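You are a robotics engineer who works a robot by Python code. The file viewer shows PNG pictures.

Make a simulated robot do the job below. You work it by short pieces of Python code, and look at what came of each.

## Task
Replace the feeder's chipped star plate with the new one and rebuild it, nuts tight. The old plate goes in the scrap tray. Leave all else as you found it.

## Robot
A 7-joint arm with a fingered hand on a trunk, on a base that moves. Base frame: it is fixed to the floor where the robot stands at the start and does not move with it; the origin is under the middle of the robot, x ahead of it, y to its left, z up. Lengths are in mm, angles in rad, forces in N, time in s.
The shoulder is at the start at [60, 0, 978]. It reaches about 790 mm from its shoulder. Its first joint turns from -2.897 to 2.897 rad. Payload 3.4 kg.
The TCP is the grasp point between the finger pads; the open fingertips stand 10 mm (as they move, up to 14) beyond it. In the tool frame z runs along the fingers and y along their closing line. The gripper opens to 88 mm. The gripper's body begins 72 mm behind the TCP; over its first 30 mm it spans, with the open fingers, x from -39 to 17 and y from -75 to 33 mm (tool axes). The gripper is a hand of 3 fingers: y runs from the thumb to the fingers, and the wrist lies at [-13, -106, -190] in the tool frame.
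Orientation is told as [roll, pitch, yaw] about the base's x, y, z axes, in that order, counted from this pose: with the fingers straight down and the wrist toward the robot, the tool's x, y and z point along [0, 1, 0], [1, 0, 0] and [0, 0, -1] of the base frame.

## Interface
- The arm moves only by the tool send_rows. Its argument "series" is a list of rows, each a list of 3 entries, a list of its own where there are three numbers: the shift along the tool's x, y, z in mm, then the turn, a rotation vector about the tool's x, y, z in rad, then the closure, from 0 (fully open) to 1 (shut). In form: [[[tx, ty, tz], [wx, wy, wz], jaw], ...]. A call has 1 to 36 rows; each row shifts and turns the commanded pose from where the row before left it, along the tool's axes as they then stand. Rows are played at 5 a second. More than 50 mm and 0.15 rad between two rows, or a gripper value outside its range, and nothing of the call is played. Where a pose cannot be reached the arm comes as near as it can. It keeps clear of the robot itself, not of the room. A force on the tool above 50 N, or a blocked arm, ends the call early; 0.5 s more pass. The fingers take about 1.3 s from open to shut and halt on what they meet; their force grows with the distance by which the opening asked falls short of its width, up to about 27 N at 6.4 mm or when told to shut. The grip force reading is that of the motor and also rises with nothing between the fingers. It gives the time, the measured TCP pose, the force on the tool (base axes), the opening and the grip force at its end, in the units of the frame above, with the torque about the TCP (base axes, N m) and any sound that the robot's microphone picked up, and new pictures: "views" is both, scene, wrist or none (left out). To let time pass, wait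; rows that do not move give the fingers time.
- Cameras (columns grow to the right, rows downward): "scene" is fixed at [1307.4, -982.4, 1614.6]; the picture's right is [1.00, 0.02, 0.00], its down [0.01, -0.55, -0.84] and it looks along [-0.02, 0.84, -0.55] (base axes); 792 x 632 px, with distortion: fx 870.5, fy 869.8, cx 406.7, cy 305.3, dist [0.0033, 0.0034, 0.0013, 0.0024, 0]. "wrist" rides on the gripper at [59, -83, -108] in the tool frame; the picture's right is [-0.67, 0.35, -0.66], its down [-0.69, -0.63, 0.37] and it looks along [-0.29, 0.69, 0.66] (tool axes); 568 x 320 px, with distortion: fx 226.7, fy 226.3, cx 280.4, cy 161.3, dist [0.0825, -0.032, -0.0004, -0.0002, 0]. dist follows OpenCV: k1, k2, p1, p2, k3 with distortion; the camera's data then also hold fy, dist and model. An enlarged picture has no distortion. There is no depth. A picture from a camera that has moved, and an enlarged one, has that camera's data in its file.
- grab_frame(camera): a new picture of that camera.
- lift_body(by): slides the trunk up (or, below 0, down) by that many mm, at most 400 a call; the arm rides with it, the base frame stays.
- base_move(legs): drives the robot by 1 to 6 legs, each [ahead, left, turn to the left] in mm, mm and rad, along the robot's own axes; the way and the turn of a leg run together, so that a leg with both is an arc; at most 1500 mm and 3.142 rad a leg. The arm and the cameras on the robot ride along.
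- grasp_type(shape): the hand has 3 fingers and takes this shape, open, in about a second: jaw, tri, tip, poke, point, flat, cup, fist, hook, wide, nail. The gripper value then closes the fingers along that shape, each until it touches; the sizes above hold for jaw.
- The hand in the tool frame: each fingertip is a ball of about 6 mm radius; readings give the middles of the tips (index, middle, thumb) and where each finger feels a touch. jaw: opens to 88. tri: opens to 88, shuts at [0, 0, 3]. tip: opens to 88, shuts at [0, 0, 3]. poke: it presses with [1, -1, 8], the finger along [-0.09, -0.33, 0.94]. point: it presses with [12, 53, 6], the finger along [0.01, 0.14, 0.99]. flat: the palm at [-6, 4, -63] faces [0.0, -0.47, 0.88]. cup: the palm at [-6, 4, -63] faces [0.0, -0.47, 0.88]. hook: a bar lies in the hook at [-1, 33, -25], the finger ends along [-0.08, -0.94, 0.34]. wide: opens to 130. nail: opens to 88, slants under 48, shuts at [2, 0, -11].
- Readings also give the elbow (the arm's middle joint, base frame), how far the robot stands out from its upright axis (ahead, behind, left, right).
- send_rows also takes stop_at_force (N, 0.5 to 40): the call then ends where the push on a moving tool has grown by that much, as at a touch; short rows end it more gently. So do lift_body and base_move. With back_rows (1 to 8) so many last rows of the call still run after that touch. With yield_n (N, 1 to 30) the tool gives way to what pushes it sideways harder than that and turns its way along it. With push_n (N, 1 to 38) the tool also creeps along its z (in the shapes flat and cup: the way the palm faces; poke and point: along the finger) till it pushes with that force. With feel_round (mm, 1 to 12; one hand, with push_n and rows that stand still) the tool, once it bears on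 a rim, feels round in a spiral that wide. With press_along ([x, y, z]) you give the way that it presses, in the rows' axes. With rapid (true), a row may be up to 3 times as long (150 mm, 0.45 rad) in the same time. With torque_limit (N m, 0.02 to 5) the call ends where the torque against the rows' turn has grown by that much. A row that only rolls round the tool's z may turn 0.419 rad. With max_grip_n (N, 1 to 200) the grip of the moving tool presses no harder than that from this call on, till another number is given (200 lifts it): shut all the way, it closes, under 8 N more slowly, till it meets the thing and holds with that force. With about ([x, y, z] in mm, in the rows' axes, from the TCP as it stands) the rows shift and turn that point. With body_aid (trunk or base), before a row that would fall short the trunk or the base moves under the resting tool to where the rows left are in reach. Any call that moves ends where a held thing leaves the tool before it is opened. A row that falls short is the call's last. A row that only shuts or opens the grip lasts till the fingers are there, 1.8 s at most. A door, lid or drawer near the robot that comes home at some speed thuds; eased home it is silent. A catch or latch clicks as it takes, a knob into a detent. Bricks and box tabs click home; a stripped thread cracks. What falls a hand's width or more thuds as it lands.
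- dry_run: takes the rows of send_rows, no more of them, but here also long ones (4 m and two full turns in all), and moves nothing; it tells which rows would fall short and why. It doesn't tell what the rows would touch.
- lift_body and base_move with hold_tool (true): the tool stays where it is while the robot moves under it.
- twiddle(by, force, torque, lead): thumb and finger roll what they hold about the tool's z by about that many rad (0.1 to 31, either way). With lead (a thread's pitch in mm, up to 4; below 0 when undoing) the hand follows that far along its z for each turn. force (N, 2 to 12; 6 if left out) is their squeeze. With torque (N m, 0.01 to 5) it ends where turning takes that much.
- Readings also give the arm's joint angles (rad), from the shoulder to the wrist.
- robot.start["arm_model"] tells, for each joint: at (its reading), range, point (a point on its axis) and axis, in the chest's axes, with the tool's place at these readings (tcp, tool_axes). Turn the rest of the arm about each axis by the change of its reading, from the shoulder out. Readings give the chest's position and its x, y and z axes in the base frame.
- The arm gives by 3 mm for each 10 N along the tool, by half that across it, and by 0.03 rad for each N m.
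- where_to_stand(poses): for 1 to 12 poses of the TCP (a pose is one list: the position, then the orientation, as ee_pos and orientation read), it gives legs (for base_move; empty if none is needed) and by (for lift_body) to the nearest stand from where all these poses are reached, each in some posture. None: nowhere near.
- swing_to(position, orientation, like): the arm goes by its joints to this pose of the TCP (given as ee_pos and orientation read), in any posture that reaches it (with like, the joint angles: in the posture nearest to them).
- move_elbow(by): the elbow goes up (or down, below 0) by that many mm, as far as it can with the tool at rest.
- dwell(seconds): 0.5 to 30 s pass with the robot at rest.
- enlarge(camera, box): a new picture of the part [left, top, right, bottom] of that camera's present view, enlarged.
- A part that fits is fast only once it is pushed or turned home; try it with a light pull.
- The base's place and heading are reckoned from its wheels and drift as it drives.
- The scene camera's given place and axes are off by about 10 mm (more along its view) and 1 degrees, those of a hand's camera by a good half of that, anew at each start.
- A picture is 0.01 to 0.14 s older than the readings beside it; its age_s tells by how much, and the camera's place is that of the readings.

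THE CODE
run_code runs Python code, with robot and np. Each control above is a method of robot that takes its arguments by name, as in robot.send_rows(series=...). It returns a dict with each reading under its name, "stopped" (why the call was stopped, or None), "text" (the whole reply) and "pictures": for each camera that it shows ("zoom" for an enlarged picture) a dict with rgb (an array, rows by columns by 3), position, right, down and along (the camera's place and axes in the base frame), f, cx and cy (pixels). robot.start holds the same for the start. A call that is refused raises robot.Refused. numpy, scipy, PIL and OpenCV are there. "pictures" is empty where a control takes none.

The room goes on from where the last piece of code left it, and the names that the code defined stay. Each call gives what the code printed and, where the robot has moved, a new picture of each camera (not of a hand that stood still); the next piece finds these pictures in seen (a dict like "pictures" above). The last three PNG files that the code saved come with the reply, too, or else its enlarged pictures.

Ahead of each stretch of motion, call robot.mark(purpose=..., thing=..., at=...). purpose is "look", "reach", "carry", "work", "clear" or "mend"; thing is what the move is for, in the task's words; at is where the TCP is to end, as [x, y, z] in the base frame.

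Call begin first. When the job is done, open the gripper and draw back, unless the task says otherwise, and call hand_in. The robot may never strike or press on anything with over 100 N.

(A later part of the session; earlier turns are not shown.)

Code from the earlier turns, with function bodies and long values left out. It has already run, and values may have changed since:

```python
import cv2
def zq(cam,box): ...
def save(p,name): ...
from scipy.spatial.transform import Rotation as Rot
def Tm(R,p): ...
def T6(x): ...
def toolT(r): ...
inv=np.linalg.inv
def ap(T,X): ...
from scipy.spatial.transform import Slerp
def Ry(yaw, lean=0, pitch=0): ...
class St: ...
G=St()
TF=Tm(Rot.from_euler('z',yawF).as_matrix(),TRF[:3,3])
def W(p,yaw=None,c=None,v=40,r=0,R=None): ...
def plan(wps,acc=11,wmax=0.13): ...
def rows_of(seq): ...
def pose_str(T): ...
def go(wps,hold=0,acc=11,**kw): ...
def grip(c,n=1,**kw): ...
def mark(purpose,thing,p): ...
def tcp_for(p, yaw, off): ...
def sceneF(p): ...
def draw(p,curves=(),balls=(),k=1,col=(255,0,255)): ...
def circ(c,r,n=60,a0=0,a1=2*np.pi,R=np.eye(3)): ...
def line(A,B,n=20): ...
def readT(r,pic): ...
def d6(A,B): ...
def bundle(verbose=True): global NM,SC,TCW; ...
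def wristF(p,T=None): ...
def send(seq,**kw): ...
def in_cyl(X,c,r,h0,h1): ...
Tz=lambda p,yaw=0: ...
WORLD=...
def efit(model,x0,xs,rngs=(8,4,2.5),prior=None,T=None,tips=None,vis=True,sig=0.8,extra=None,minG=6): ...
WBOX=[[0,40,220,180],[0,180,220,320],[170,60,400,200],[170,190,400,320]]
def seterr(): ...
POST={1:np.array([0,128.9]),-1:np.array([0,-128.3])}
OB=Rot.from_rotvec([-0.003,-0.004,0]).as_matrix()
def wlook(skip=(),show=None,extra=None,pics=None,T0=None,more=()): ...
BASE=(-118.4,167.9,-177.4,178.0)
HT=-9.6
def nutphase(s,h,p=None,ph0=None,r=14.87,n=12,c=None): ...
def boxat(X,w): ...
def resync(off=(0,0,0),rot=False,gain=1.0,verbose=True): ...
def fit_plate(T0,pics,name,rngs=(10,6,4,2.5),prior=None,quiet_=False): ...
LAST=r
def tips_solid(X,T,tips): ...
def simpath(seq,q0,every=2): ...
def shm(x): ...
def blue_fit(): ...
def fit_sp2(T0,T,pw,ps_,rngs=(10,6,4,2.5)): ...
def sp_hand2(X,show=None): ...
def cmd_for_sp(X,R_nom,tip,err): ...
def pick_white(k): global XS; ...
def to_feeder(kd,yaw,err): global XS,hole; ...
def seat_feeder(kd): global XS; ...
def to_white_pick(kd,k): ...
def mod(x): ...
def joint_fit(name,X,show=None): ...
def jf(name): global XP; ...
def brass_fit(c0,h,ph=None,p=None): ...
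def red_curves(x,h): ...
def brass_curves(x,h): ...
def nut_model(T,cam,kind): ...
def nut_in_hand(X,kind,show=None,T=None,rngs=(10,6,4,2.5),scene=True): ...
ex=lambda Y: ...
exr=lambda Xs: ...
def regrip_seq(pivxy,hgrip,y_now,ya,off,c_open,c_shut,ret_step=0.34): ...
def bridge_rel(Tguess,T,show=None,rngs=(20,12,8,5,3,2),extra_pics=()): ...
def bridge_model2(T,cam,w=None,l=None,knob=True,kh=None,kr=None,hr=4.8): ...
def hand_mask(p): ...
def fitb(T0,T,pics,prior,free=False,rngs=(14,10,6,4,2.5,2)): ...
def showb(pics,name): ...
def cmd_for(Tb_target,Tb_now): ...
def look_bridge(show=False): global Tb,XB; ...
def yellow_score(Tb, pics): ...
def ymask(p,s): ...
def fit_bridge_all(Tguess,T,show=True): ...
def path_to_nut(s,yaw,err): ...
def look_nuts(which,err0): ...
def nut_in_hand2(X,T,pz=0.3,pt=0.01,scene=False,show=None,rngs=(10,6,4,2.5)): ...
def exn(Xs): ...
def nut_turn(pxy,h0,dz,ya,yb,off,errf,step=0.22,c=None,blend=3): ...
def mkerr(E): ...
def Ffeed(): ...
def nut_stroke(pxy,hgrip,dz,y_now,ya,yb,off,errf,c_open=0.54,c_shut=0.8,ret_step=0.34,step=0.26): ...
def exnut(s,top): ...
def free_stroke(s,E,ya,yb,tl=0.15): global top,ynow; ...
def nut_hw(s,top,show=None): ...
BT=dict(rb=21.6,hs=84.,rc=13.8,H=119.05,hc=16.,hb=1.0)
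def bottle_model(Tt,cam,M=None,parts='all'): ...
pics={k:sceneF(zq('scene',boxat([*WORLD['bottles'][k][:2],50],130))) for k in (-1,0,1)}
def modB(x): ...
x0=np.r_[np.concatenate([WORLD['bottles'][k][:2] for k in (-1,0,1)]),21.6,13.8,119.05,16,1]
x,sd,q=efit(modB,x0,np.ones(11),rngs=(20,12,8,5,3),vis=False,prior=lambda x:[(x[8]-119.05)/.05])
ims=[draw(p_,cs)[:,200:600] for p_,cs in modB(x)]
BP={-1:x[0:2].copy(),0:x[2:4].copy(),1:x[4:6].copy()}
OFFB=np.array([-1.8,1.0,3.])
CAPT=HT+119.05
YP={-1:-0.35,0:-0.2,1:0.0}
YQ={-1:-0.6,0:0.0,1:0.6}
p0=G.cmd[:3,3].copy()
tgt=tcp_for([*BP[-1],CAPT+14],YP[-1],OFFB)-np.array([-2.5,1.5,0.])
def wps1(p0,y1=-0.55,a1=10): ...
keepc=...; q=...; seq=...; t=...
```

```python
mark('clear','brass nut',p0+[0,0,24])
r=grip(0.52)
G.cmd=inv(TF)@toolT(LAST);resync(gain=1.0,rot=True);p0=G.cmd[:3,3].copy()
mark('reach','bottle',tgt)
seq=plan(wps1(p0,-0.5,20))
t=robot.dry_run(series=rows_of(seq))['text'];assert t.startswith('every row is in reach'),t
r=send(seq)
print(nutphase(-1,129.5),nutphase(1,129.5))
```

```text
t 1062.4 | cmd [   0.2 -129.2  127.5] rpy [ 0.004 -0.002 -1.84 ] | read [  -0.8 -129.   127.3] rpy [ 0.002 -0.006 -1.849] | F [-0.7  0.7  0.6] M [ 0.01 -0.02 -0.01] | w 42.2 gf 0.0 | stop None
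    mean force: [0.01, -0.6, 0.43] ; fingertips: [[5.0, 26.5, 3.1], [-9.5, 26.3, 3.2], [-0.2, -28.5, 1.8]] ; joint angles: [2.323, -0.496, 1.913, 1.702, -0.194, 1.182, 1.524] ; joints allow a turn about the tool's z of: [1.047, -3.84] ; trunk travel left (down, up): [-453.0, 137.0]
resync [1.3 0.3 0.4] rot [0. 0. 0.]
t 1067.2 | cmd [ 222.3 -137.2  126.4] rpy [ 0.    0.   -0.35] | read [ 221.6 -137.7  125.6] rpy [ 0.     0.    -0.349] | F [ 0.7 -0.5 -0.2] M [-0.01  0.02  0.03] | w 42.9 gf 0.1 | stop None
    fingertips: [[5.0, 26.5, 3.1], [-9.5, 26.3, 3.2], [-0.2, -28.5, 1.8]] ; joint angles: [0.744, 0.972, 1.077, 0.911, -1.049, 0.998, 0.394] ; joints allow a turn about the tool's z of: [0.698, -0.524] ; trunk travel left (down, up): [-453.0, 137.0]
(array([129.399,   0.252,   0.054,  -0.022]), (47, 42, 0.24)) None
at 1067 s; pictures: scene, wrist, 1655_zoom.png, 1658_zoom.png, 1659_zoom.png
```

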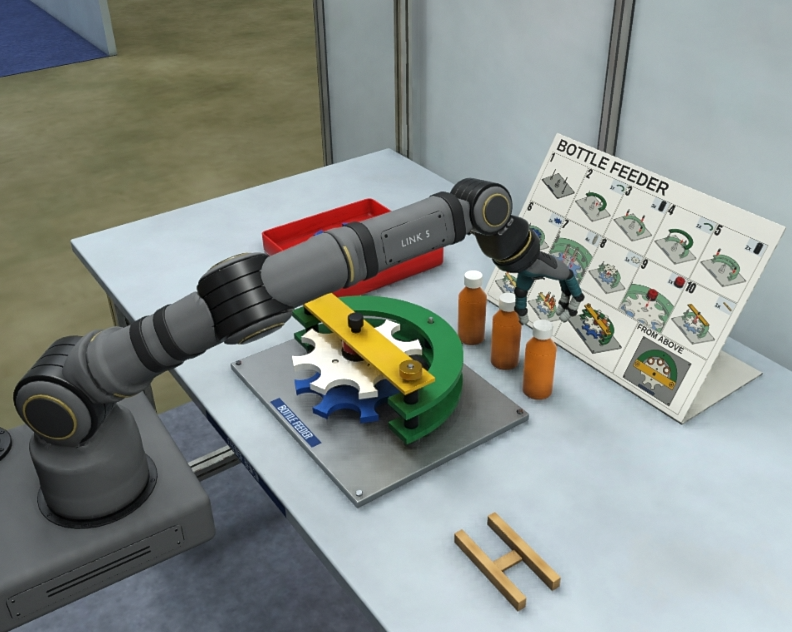

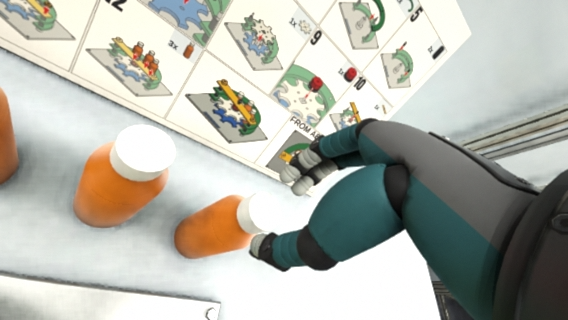

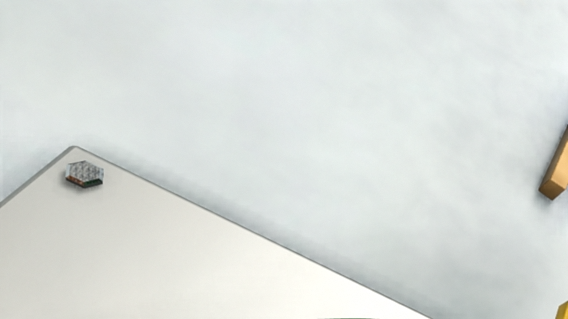

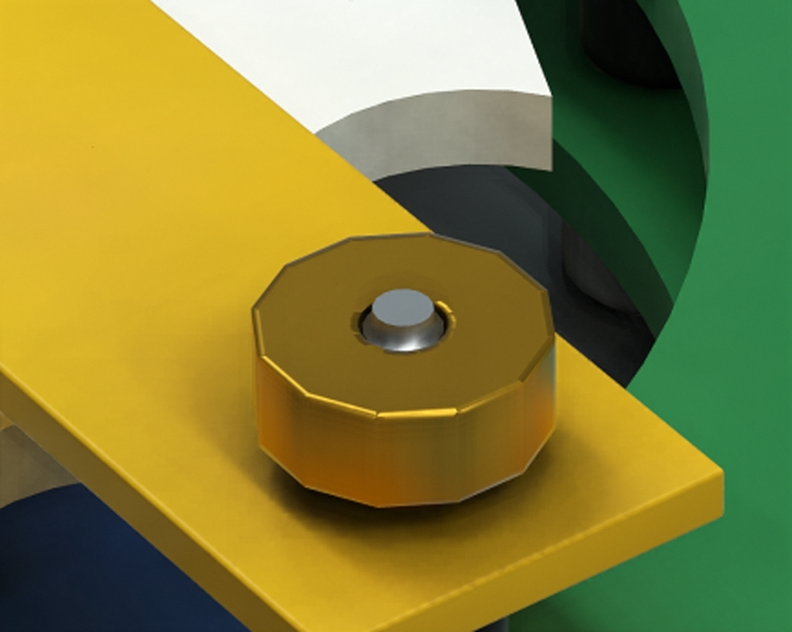

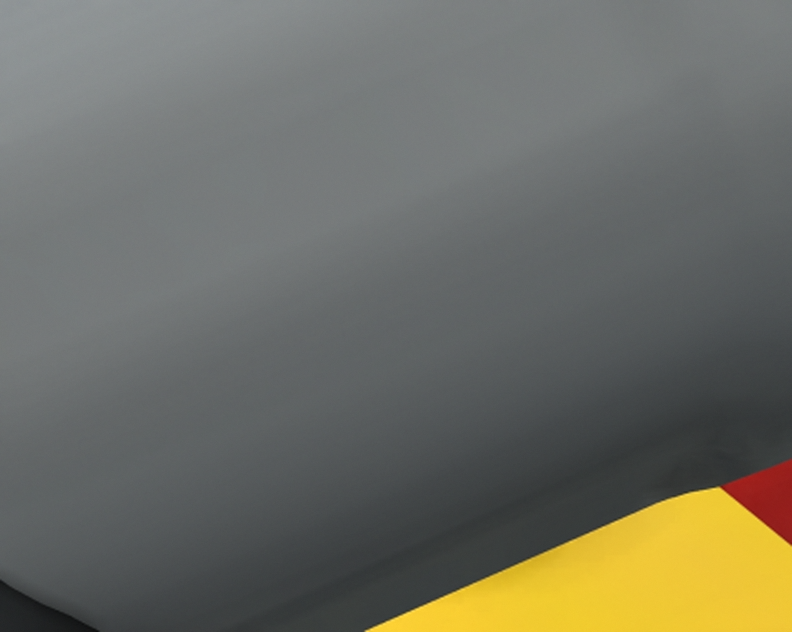

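```python
def look_bottles(which,err0,show='a.png',boxes=([0,70,230,200],[60,110,290,240],[140,160,320,262])):
    A_,B_=readT(LAST,zq('wrist',WBOX[0]));T0=G.cmd.copy();T0[:3,:3]=OB@A_[:3,:3];T0[:3,3]+=err0
    pics=[zq('wrist',b) for b in boxes];tips=LAST['fingertips'];cam=(T0@TCW)[:3,3]
    cs=sum([bottle_model(Tz([*BP[k],HT]),cam) for k in which],[])
    a0,a1,b0,b1=BASE;cs.append(line([a1,b0+5,1.5],[a1,b1-5,1.5],80))
    keep=WORLD['bottles'];WORLD['bottles']={}
    def occ(Xs):
        m=tips_solid(Xs,T0,tips)
        for k in which: m|=in_cyl(Xs,BP[k],20,HT,HT+82)|in_cyl(Xs,BP[k],12,HT,HT+117)
        return m
    mod=lambda x:[(wristF(p,T0@T6(x)),cs) for p in pics]
    try: x,sd,q=efit(mod,np.zeros(6),[1,1,1,.005,.005,.005],rngs=(16,10,6,4,2.5),extra=occ,prior=lambda x:np.r_[x[:3]/1.5,x[3:]/.0006])
    finally: WORLD['bottles']=keep
    T=T0@T6(x);G.true=T;print('TRUE',pose_str(T),'true-cmd',d6(T,G.cmd).round(3),'true-read',d6(T,A_)[:3].round(1),sd[:3].round(2),q)
    if show:
        ims=[draw(wristF(p,T),[c]) for p,c in zip(pics,G.fitpts)];hh=min(i.shape[0] for i in ims);save(np.hstack([i[:hh] for i in ims]),show)
    return T
T=look_bottles((-1,0,1),np.array([-2.5,1.5,-0.5]));seterr()
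print(ap(inv(T),[*BP[-1],CAPT]))
A1=sceneF(zq('scene',boxat([0,0,60],170)))
for nm in ('white','new'):
    Tp=fit_plate(WORLD['plates'][nm],[A1],nm,rngs=(6,4,2.5),prior=lambda x:np.r_[x[:2]/2,x[2]/.02,x[3:5]/.0002,x[5]/.05])
save(draw(A1,G.fitpts),'b.png')
```

```text
TRUE [ 217.8 -136.8  126.1] rpy [-0.    -0.003 -0.346] true-cmd [-4.515  0.398 -0.302 -0.001 -0.003  0.004] true-read [-3.8  0.9  0.5] [0.02 0.03 0.04] (425, 379, 0.29)
[-0.083  2.462 16.706]
white [ 0.1  0.4 75.6] rpy [-0.    -0.001 -0.021] [0.025 0.034 0.02  0.    0.    0.   ] (142, 142, 0.16)
new [-0.   0.3 34.2] rpy [ 0.     0.    -0.017] [0.052 0.058 0.02  0.    0.    0.001] (59, 56, 0.09)
at 1067 s; pictures: a.png, b.png
```

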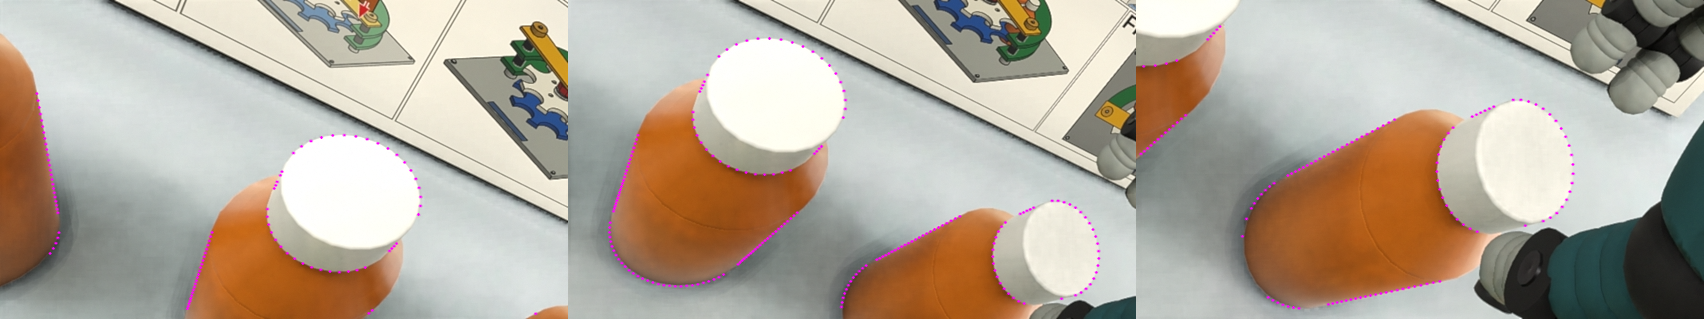

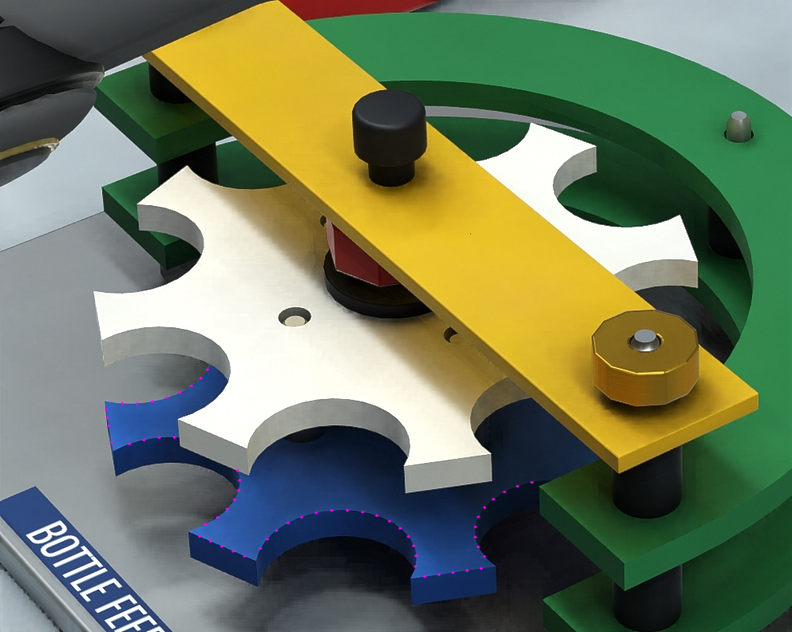

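```python
WORLD['plates']['white']=Tz([0.1,0.4,75.6])@T6([0,0,0,0,0,-0.021]);WORLD['plates']['new']=Tz([0,0.3,34.2])@T6([0,0,0,0,0,-0.017])
PK={k:np.array([0.05,0.35])+84.09*np.array([np.cos(k*np.pi/4-0.019),np.sin(k*np.pi/4-0.019)]) for k in (-1,0,1)};print(PK)
def pick_bottle(k):
    global XBt
    y=YP[k];pg=tcp_for([*BP[k],CAPT-7.3],y,OFFB)-G.err
    mark('reach','bottle',pg)
    r=go([W(pg+[0,0,13],yaw=y,v=9,r=4),W(pg,yaw=y,v=11)],stop_at_force=4)
    assert not r['stopped']
    r=grip(0.8,max_grip_n=12)
    others=[j for j in BP if j>=k]
    T=look_bottles(others,G.err);seterr()
    XBt=inv(T)@Tz([*BP[k],HT]);print('cap top in tool',ap(XBt,[0,0,119.05]).round(2),'foot',XBt[:3,3].round(2))
    return r
r=pick_bottle(-1)
```

```text
{-1: array([ 58.37, -60.23]), 0: array([84.125, -1.248]), 1: array([60.63, 58.67])}
t 1068.6 | cmd [ 224.4 -136.1  105.5] rpy [ 0.    0.   -0.35] | read [ 223.2 -136.2  105.3] rpy [-0.002 -0.    -0.349] | F [ 0.4  1.1 -1. ] M [0.   0.   0.05] | w 42.9 gf 0.1 | stop None
    fingertips: [[5.0, 26.5, 3.1], [-9.5, 26.3, 3.2], [-0.2, -28.5, 1.8]] ; joint angles: [0.749, 0.986, 1.051, 0.956, -1.061, 0.948, 0.428] ; joints allow a turn about the tool's z of: [0.873, -0.698] ; trunk travel left (down, up): [-453.0, 137.0]
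t 1070.0 | cmd [ 224.4 -136.1  105.5] rpy [ 0.    0.   -0.35] | read [ 223.4 -136.   105.2] rpy [ 0.     0.    -0.349] | F [-0.4 -0.6 -1.2] M [-0.01  0.03  0.  ] | w 23.0 gf 11.7 | stop None
    mean force: [0.08, -0.11, 0.06] ; fingertips: [[4.0, 14.9, 3.3], [-10.1, 16.0, 3.0], [1.0, -18.2, 1.7]] ; touch: [[3.7, 12.3, 3.2], [-8.2, 13.2, 3.3], [-0.8, -13.8, 1.8]] ; joint angles: [0.749, 0.986, 1.051, 0.958, -1.061, 0.948, 0.428] ; joints allow a turn about the tool's z of: [0.873, -0.698] ; trunk travel left (down, up): [-453.0, 137.0]
TRUE [ 220.3 -135.3  105. ] rpy [ 0.001 -0.002 -0.347] true-cmd [-4.024  0.767 -0.459  0.    -0.002  0.003] true-read [-3.   0.7 -0.3] [0.01 0.03 0.04] (410, 351, 0.42)
cap top in tool [-2.31  0.67 -4.46] foot [ -2.43   0.4  114.59]
at 1070 s; pictures: scene, wrist, a.png
```

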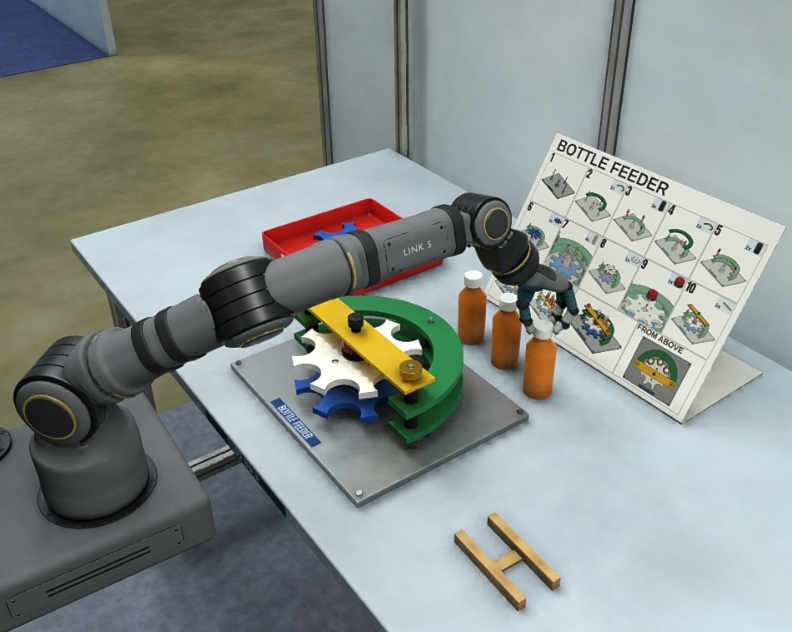

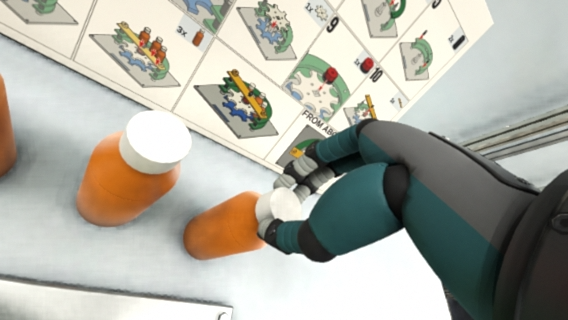

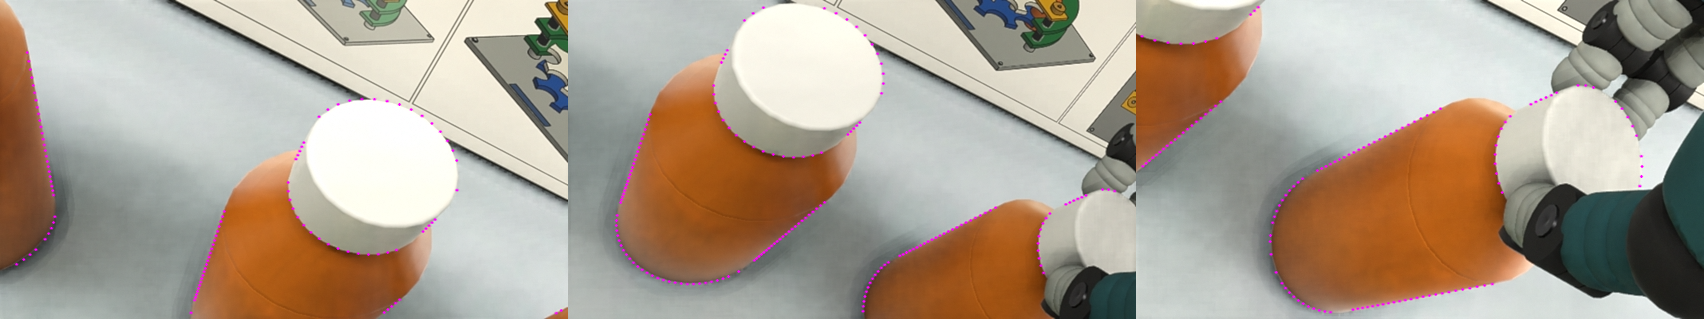

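```python
def carry_bottle(k,err,via=None):
    p0=G.cmd[:3,3].copy();y=YQ[k]
    tgt=np.array([*PK[k],82.])-Ry(y)@XBt[:3,3]-err
    d=tgt[:2]-p0[:2];u=d/np.linalg.norm(d)
    wps=[W(p0+[0,0,20],yaw=YP[k],v=14,r=10),W([*(p0[:2]+u*8),218],yaw=YP[k],v=36,r=40),W([*(tgt[:2]-u*3),216],yaw=y,v=34,r=14),W(tgt,yaw=y,v=14)]
    seq=plan(wps,acc=8)
    t=robot.dry_run(series=rows_of(seq))['text'];assert t.startswith('every row is in reach'),t
    for T_,c_ in seq:
        f=ap(T_,XBt[:3,3]);rr=np.hypot(*f[:2])
        if rr<148.4+27 and np.hypot(*(f[:2]-PK[k]))>6: assert f[2]>90,f
    WORLD['bottles'].pop(k,None)
    mark('carry','bottle',tgt)
    return send(seq+[seq[-1]])
def look_held(show='a.png',rngs=(16,10,6,4,2.5),scene=True):
    global XBt
    def exb(Xs):
        Y=ap(inv(Tm(G.cmd[:3,:3],G.cmd[:3,3]+G.err)@XBt),Xs);r_=np.hypot(Y[...,0],Y[...,1])
        return ((r_<24)&(Y[...,2]>-2)&(Y[...,2]<100))|((r_<16)&(Y[...,2]>0)&(Y[...,2]<121))
    wlook(skip=('old',),extra=exb);seterr();T=G.true;T0=T@XBt;tips=LAST['fingertips']
    pics=[wristF(zq('wrist',[150,165,320,261]),T)]+([sceneF(zq('scene',boxat(ap(T0,[0,0,55]),135)))] if scene else [])
    mod=lambda x:[(p,bottle_model(T0@Tz([0,0,112])@T6([*x,0])@Tz([0,0,-112]),p['position'])) for p in pics]
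    x,sd,q=efit(mod,np.zeros(5),[1,1,1,.01,.01],rngs=rngs,extra=lambda Xs:tips_solid(Xs,T,tips),prior=lambda x:np.r_[x[:3]/1.,x[3:]/.03])
    Tn=T0@Tz([0,0,112])@T6([*x,0])@Tz([0,0,-112]);XBt=inv(T)@Tn
    print('foot',Tn[:3,3].round(2),'axis',Tn[:3,2].round(4),'cap',ap(Tn,[0,0,119.05]).round(2),'cap in tool',ap(XBt,[0,0,119.05]).round(1),sd.round(3),q)
    if show:
        ims=[draw(p,[c]) for p,c in zip(pics,G.fitpts)]
        ims=[cv2.resize(i,(int(i.shape[1]*560/i.shape[0]),560)) for i in ims];save(np.hstack(ims),show)
    return Tn
import cv2
r=carry_bottle(-1,np.array([-1.5,0.5,-0.5]))
G.err=np.array([-1.5,0.5,-0.5]);Tn=look_held();print(PK[-1])
```

```text
t 1073.2 | cmd [ 60.9 -58.5 197.1] rpy [ 0.   0.  -0.6] | read [ 60.9 -59.  197.3] rpy [ 0.008  0.002 -0.596] | F [-0.2  0.2 -1.4] M [ 0.01 -0.01  0.01] | w 21.1 gf 12.0 | stop None
    fingertips: [[3.7, 16.8, 3.5], [-8.8, 16.4, 3.7], [0.0, -17.1, 2.0]] ; touch: [[3.1, 12.3, 2.4], [-8.2, 13.6, 3.5], [-0.1, -12.9, 2.1]] ; joint angles: [1.676, 0.25, 1.7, 1.761, -0.696, 0.918, 0.803] ; joints allow a turn about the tool's z of: [1.571, -2.269] ; trunk travel left (down, up): [-453.0, 137.0]
TRUE [ 59.  -58.1 196.4] rpy [ 0.005  0.    -0.596] true-cmd [-1.931  0.384 -0.727  0.004 -0.003  0.004] | true-read [-1.9  0.9 -1. ] [-1.2  1.5 -2. ] sd [0.07 0.06 0.07] (320, 314, 0.2) coarse [-0.75  0.   -1.5 ]
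foot [ 57.05 -59.91  81.54] axis [ 0.009 -0.011  1.   ] cap [ 58.1  -61.21 200.58] cap in tool [-3.   1.  -4.2] [0.028 0.025 0.023 0.    0.   ] (181, 168, 0.37)
[ 58.37 -60.23]
at 1073 s; pictures: scene, wrist, a.png
```

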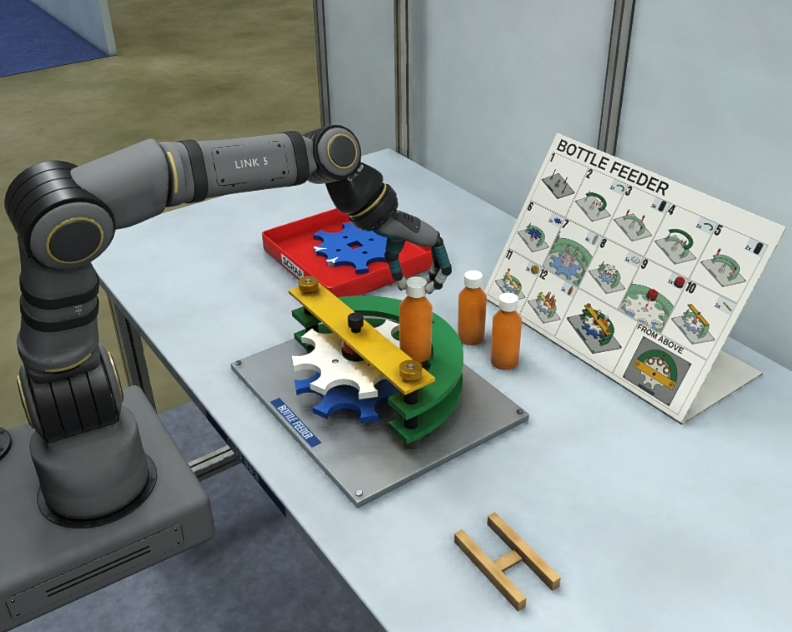

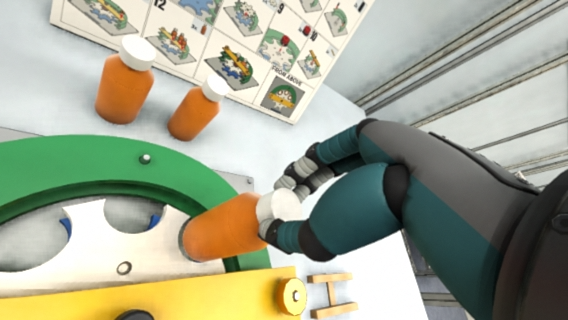

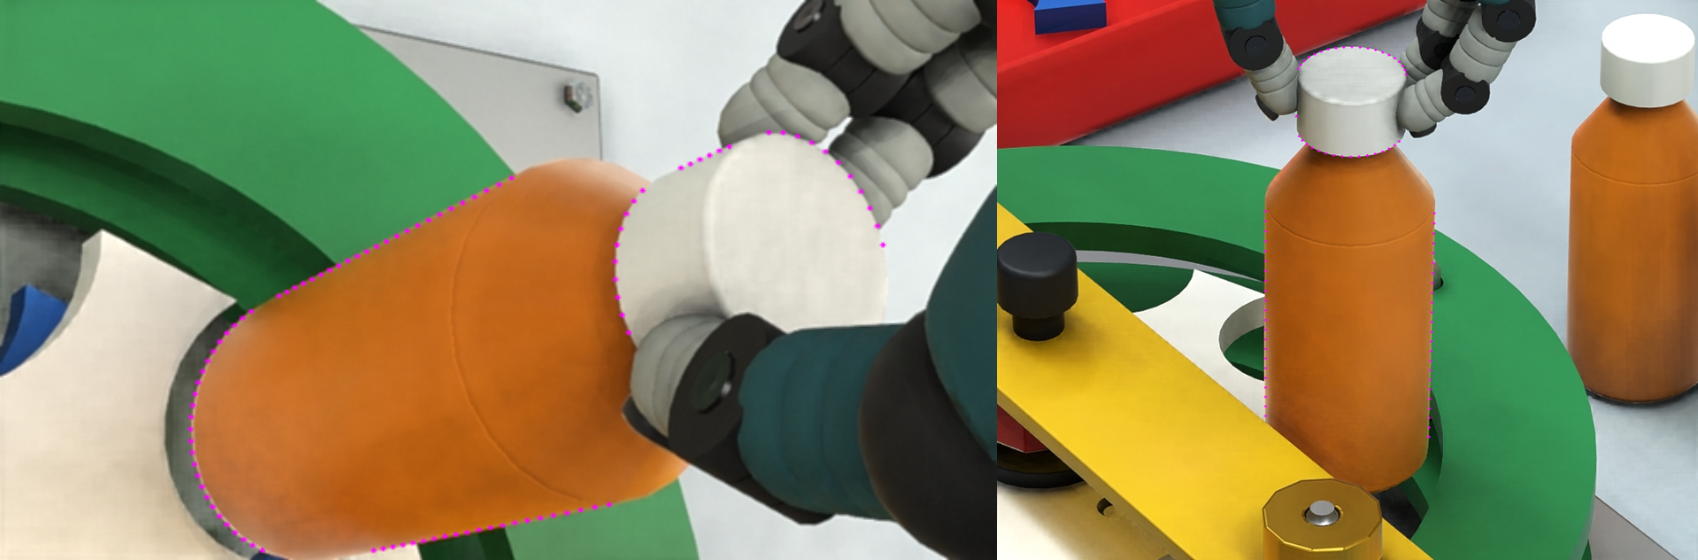

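```python
def insert_bottle(k,Tn):
    ax=Tn[:3,2];Rc=Rot.from_rotvec(np.cross(ax,[0,0,1.])).as_matrix()
    Tt=Tm(Rc@Tn[:3,:3],[*PK[k],Tn[2,3]]);C=cmd_for(Tt,Tn);C0=G.cmd.copy();D=Tn[2,3]-1.8
    ds=[0.5,2,4,6.5,9.5,13.5,18,23,28,33,38,42,46,49.5,53,57,62,67]+list(D-np.array([8.5,5,2.7,1,-0.3,-1.5,-2.5]))
    sl=Slerp([0,1],Rot.from_matrix([C0[:3,:3],C[:3,:3]]));seq=[]
    for i,d in enumerate(ds):
        f=min(1,(i+1)/2);seq.append((Tm(sl(f).as_matrix(),C0[:3,3]+f*(C[:3,3]-C0[:3,3])-[0,0,d]),G.c))
    t=robot.dry_run(series=rows_of(seq))['text'];assert t.startswith('every row is in reach'),t
    mark('carry','bottle',seq[-3][0][:3,3])
    return send(seq,stop_at_force=3.5)
r=insert_bottle(-1,Tn)
Tn=look_held();print(PK[-1])
```

```text
t 1079.0 | cmd [ 61.2 -57.6 117.3] rpy [-0.004 -0.013 -0.6  ] | read [ 60.4 -57.  117.3] rpy [-0.001 -0.015 -0.594] | F [-0.9  0.2 -0.8] M [ 0.04 -0.01  0.02] | w 21.1 gf 12.3 | stop stopped in row 25: the force on the tool changed by as much as was asked; the commanded pose now lies on the row's line, as far along as the tool got
    fingertips: [[3.8, 15.0, 2.2], [-8.8, 16.4, 3.7], [0.0, -17.1, 2.0]] ; touch: [[3.3, 12.4, 2.8], [-7.8, 13.3, 3.2], [-0.5, -13.6, 2.0]] ; joint angles: [1.456, 0.202, 1.415, 1.972, -0.812, 0.667, 0.979] ; joints allow a turn about the tool's z of: [1.92, -2.618] ; trunk travel left (down, up): [-453.0, 137.0] ; stopped in row 25: the force on the tool changed by as much as was asked; the commanded pose now lies on the row's line, as far along as the tool got
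TRUE [ 58.6 -56.8 116.7] rpy [-0.003 -0.017 -0.595] true-cmd [-2.592  0.727 -0.657 -0.001 -0.004  0.005] | true-read [-1.7  0.2 -0.7] [-1.8  0.7 -0.7] sd [0.04 0.04 0.08] (250, 243, 0.22) coarse [ 0.    0.   -0.75]
foot [ 58.73 -60.58   1.93] axis [-0.008  0.006  1.   ] cap [ 57.75 -59.83 120.97] cap in tool [-3.   1.  -4.3] [0.034 0.025 0.024 0.001 0.001] (78, 72, 0.24)
[ 58.37 -60.23]
at 1079 s; pictures: scene, wrist, a.png
```

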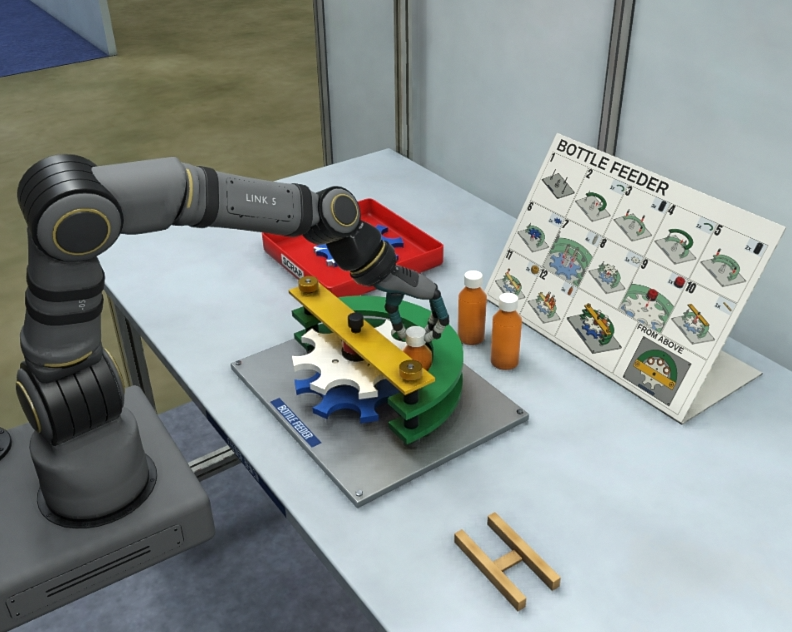

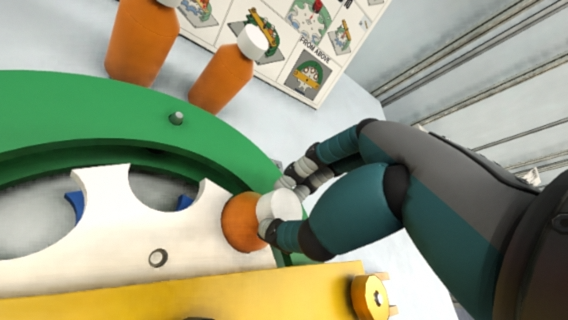

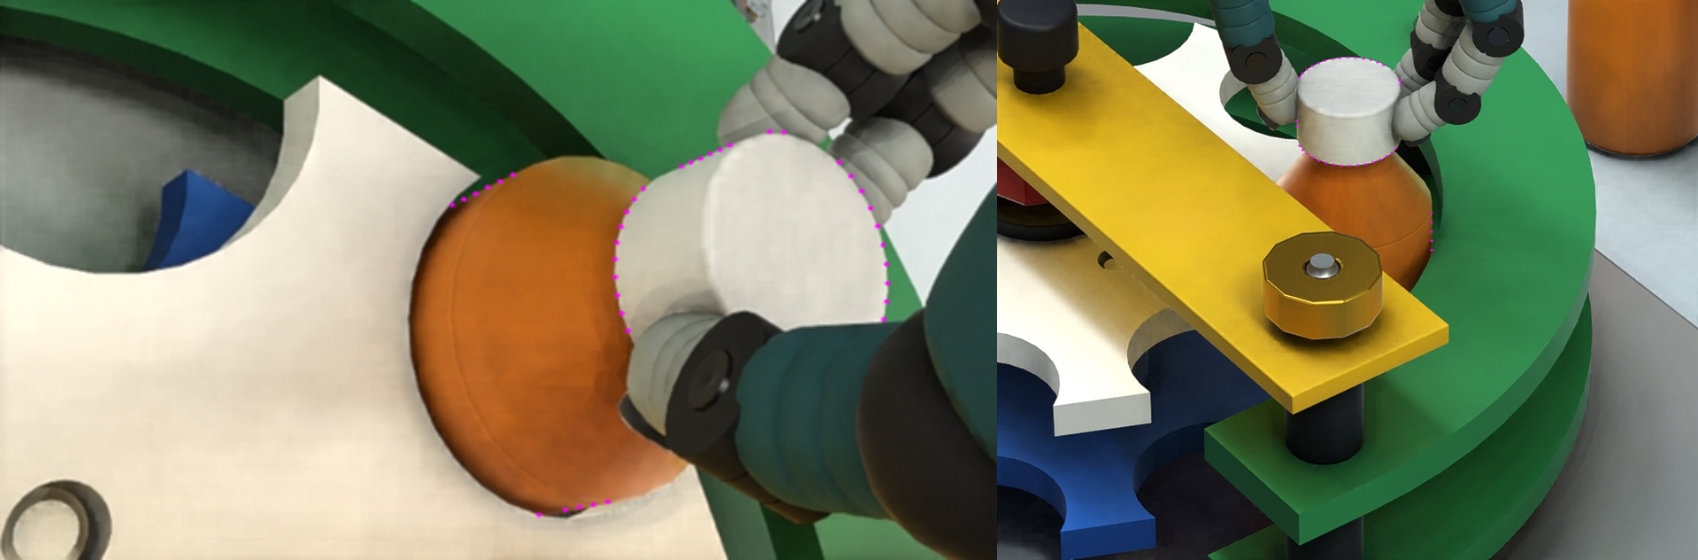

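```python
def leave_and_hover(kprev,k,err):
    WORLD['bottles'][kprev]=np.array([*PK[kprev],0.1])
    p0=G.cmd[:3,3].copy()
    mark('clear','bottle',p0+[0,0,32])
    r=grip(0.56)
    tgt=tcp_for([*BP[k],CAPT+13],YP[k],OFFB)-err
    wps=[W(p0+[0,0,34],R=G.cmd[:3,:3],c=0.55,r=16),W([tgt[0]-8,tgt[1],150],yaw=YP[k],c=0.52,r=20),W(tgt,yaw=YP[k],c=0.52,v=25)]
    seq=plan(wps)
    t=robot.dry_run(series=rows_of(seq))['text'];assert t.startswith('every row is in reach'),t
    mark('reach','bottle',tgt)
    r=send(seq)
    T=look_bottles([j for j in BP if j>=k],err);seterr();print('cap in tool',ap(inv(T),[*BP[k],CAPT]))
    return r
r=leave_and_hover(-1,0,np.array([-4.2,0.6,-0.4]))
```

```text
t 1080.3 | cmd [ 61.2 -57.6 117.3] rpy [-0.004 -0.013 -0.6  ] | read [ 60.8 -57.2 117.1] rpy [-0.001 -0.015 -0.594] | F [ 1.2 -0.3  0.5] M [ 0.02 -0.01  0.02] | w 37.7 gf 0.0 | stop None
    mean force: [0.19, 0.05, -0.1] ; fingertips: [[4.7, 24.9, 2.9], [-10.0, 25.5, 3.5], [-0.3, -26.3, 1.2]] ; joint angles: [1.449, 0.206, 1.408, 1.969, -0.817, 0.668, 0.981] ; joints allow a turn about the tool's z of: [1.92, -2.618] ; trunk travel left (down, up): [-453.0, 137.0]
t 1082.6 | cmd [231.8 -54.8 125.8] rpy [ 0.   0.  -0.2] | read [230.2 -55.8 125.3] rpy [ 0.003  0.001 -0.202] | F [0.5 0.5 0.9] M [-0.    0.01  0.01] | w 41.5 gf 0.0 | stop None
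    fingertips: [[5.3, 27.1, 3.1], [-9.7, 26.5, 3.2], [0.3, -26.4, 2.8]] ; joint angles: [0.672, 0.934, 1.093, 1.016, -1.037, 0.967, 0.415] ; joints allow a turn about the tool's z of: [0.873, -0.698] ; trunk travel left (down, up): [-453.0, 137.0]
TRUE [227.  -56.  125.4] rpy [ 0.002 -0.001 -0.201] true-cmd [-4.715 -1.208 -0.409  0.002 -0.002 -0.001] true-read [-3.2 -0.2  0.1] [0.02 0.04 0.04] (391, 355, 0.25)
cap in tool [ 0.039  1.126 15.992]
at 1083 s; pictures: scene, wrist, a.png
```

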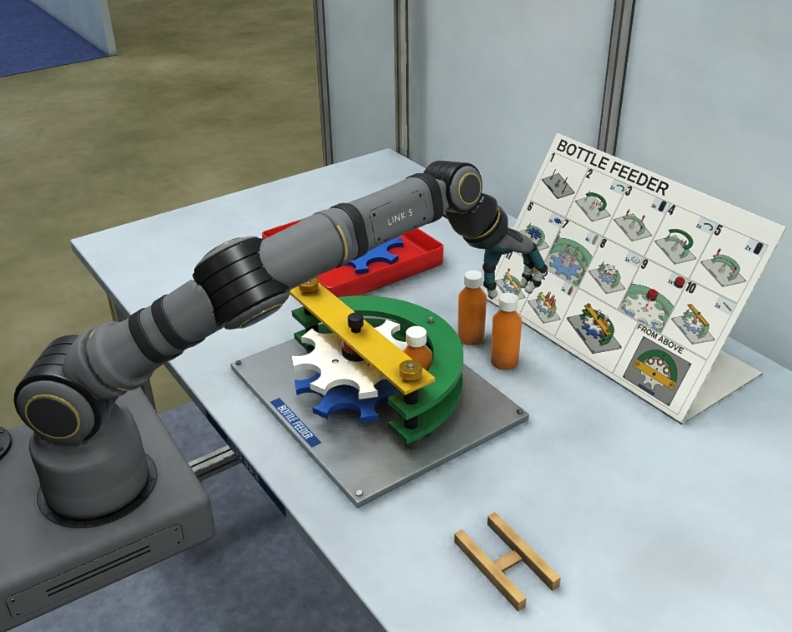

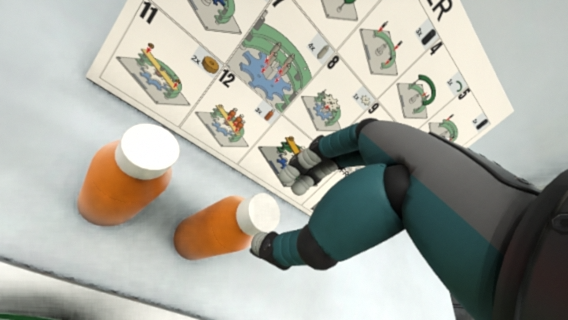

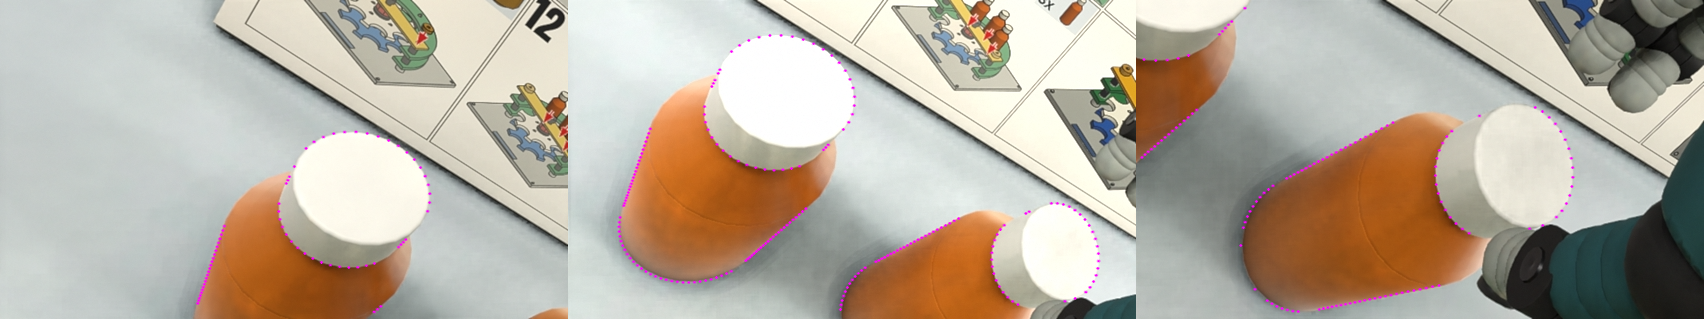

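```python
OFFB=np.array([-1.4,1.0,3.])
r=pick_bottle(0)
assert all(t is not None for t in r['touch']) and len(r['touch'])==3, r['touch']
r=carry_bottle(0,np.array([-2.2,0.0,-0.7]))
G.err=np.array([-2.2,0.0,-0.7]);Tn=look_held();print(PK[0])
```

```text
t 1084.1 | cmd [232.2 -53.4 105.6] rpy [ 0.   0.  -0.2] | read [231.7 -54.3 105.7] rpy [ 0.003  0.001 -0.202] | F [-0.4 -0.3  0. ] M [ 0.   -0.03 -0.03] | w 41.5 gf 0.1 | stop None
    fingertips: [[5.3, 27.1, 3.1], [-9.7, 26.5, 3.2], [0.3, -26.4, 2.8]] ; joint angles: [0.675, 0.944, 1.066, 1.059, -1.051, 0.918, 0.447] ; joints allow a turn about the tool's z of: [1.047, -0.698] ; trunk travel left (down, up): [-453.0, 137.0]
t 1085.4 | cmd [232.2 -53.4 105.6] rpy [ 0.   0.  -0.2] | read [231.7 -54.3 105.8] rpy [ 0.003  0.001 -0.202] | F [0.2 0.7 0.3] M [-0.01 -0.01  0.03] | w 22.3 gf 8.6 | stop None
    mean force: [-0.21, 0.13, -0.02] ; fingertips: [[5.4, 17.2, 3.0], [-8.8, 17.0, 2.2], [-0.3, -16.8, 2.5]] ; touch: [[3.4, 13.8, 2.0], [-7.6, 13.5, 1.8], [0.1, -12.5, 3.1]] ; joint angles: [0.674, 0.944, 1.066, 1.058, -1.051, 0.918, 0.447] ; joints allow a turn about the tool's z of: [1.047, -0.698] ; trunk travel left (down, up): [-453.0, 137.0]
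TRUE [228.  -54.1 106.5] rpy [ 0.002 -0.002 -0.205] true-cmd [-4.197 -0.725  0.951  0.002 -0.002 -0.005] true-read [-3.7  0.2  0.7] [0.02 0.04 0.07] (328, 284, 0.47)
cap top in tool [-1.97  0.6  -2.94] foot [ -2.25   0.37 116.11]
t 1088.6 | cmd [ 86.    1.  198.8] rpy [0. 0. 0.] | read [ 85.5  -0.2 197.3] rpy [ 0.007  0.    -0.   ] | F [ 0.1 -0.6 -2.8] M [0.   0.04 0.03] | w 22.8 gf 12.0 | stop None
    fingertips: [[5.4, 17.2, 3.0], [-10.1, 16.6, 3.7], [-0.4, -16.7, 2.1]] ; touch: [[3.2, 13.7, 3.0], [-7.7, 13.6, 3.2], [-1.2, -12.0, 1.8]] ; joint angles: [1.443, 0.541, 1.684, 1.696, -0.717, 0.897, 0.312] ; joints allow a turn about the tool's z of: [1.92, -1.745] ; trunk travel left (down, up): [-453.0, 137.0]
TRUE [ 84.1  -0.2 197.5] rpy [ 0.004 -0.003  0.002] true-cmd [-1.834 -1.23  -1.305  0.004 -0.003  0.002] | true-read [-1.4 -0.   0.2] [-1.6  0.2 -0.4] sd [0.07 0.04 0.06] (275, 274, 0.18) coarse [ 0.   -0.75  0.75]
foot [85.39 -1.23 82.31] axis [ 0.009 -0.016  1.   ] cap [ 86.4   -3.12 201.35] cap in tool [-2.9  2.3 -3.8] [0.037 0.026 0.028 0.    0.   ] (191, 149, 0.41)
[84.125 -1.248]
at 1089 s; pictures: scene, wrist, a.png
```

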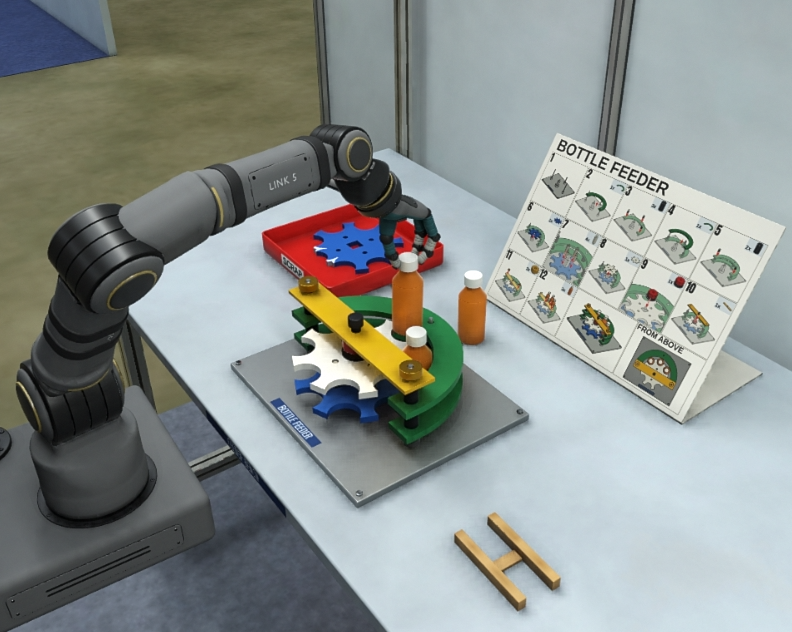

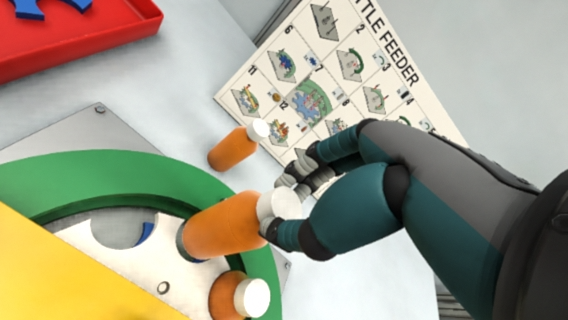

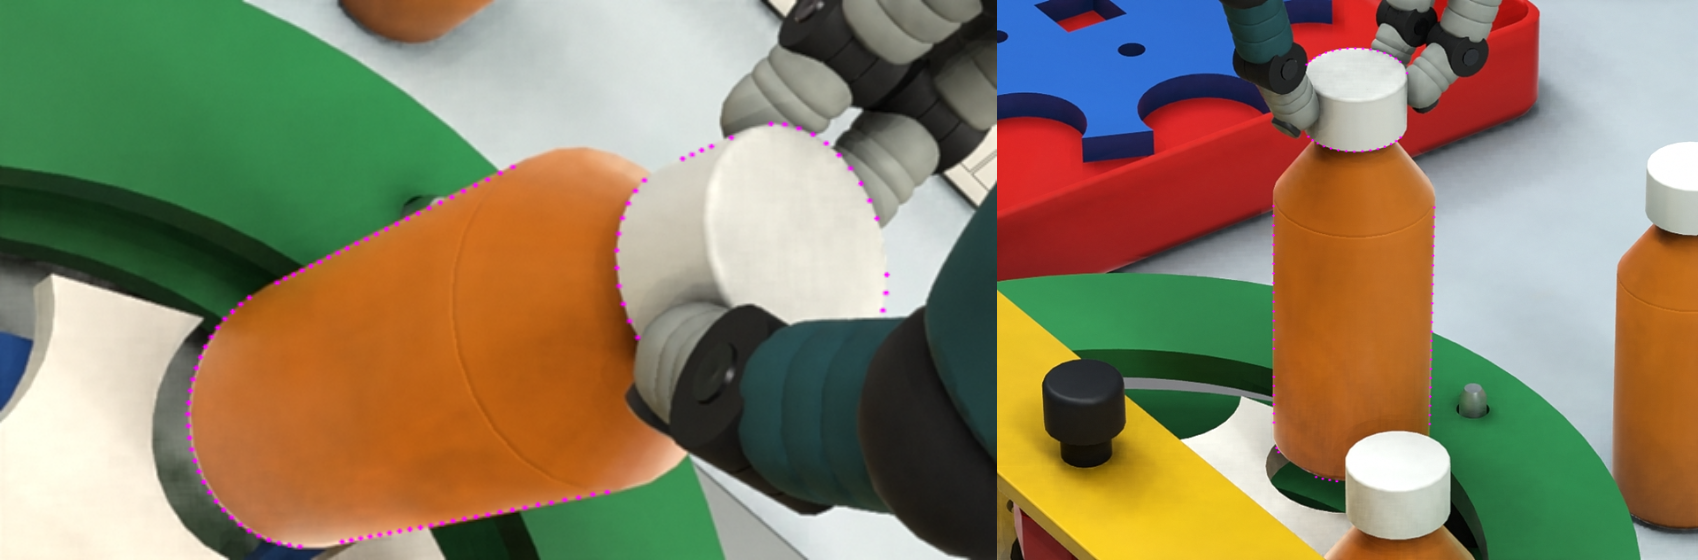

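```python
def soften(Tn,g=0.65):
    ax=Tn[:3,2];Rc=Rot.from_rotvec((1-g)*np.cross(ax,[0,0,1.])).as_matrix();return Tm(Rc@Tn[:3,:3],Tn[:3,3]+(1-g)*np.r_[ax[:2]*25,0])
r=insert_bottle(0,soften(Tn))
Tn=look_held();print(PK[0])
```

```text
t 1093.9 | cmd [ 84.    2.3 115.8] rpy [-0.01  -0.005  0.   ] | read [ 83.3   2.9 117.3] rpy [-0.005 -0.004  0.003] | F [ 0.2 -0.   2.3] M [-0.03  0.01 -0.04] | w 22.6 gf 11.8 | stop None
    fingertips: [[4.8, 16.1, 3.3], [-10.1, 16.6, 3.7], [-0.4, -16.7, 2.1]] ; touch: [[3.0, 13.2, 2.5], [-7.5, 14.2, 2.4], [-0.6, -11.7, 2.2]] ; joint angles: [1.403, 0.525, 1.532, 1.908, -0.822, 0.648, 0.422] ; joints allow a turn about the tool's z of: [2.269, -2.094] ; trunk travel left (down, up): [-453.0, 137.0]
TRUE [ 82.    1.7 116.7] rpy [-0.007 -0.007  0.003] true-cmd [-1.954 -0.638  0.895  0.003 -0.001  0.003] | true-read [-1.3 -1.3 -0.7] [-1.1  0.7  0.2] sd [0.03 0.02 0.04] (273, 273, 0.12) coarse [0.   0.75 1.5 ]
foot [82.76 -0.23  1.92] axis [ 0.014 -0.008  1.   ] cap [ 84.38  -1.2  120.95] cap in tool [-2.9  2.4 -4.3] [0.043 0.025 0.029 0.002 0.002] (74, 70, 0.22)
[84.125 -1.248]
at 1094 s; pictures: scene, wrist, a.png
```

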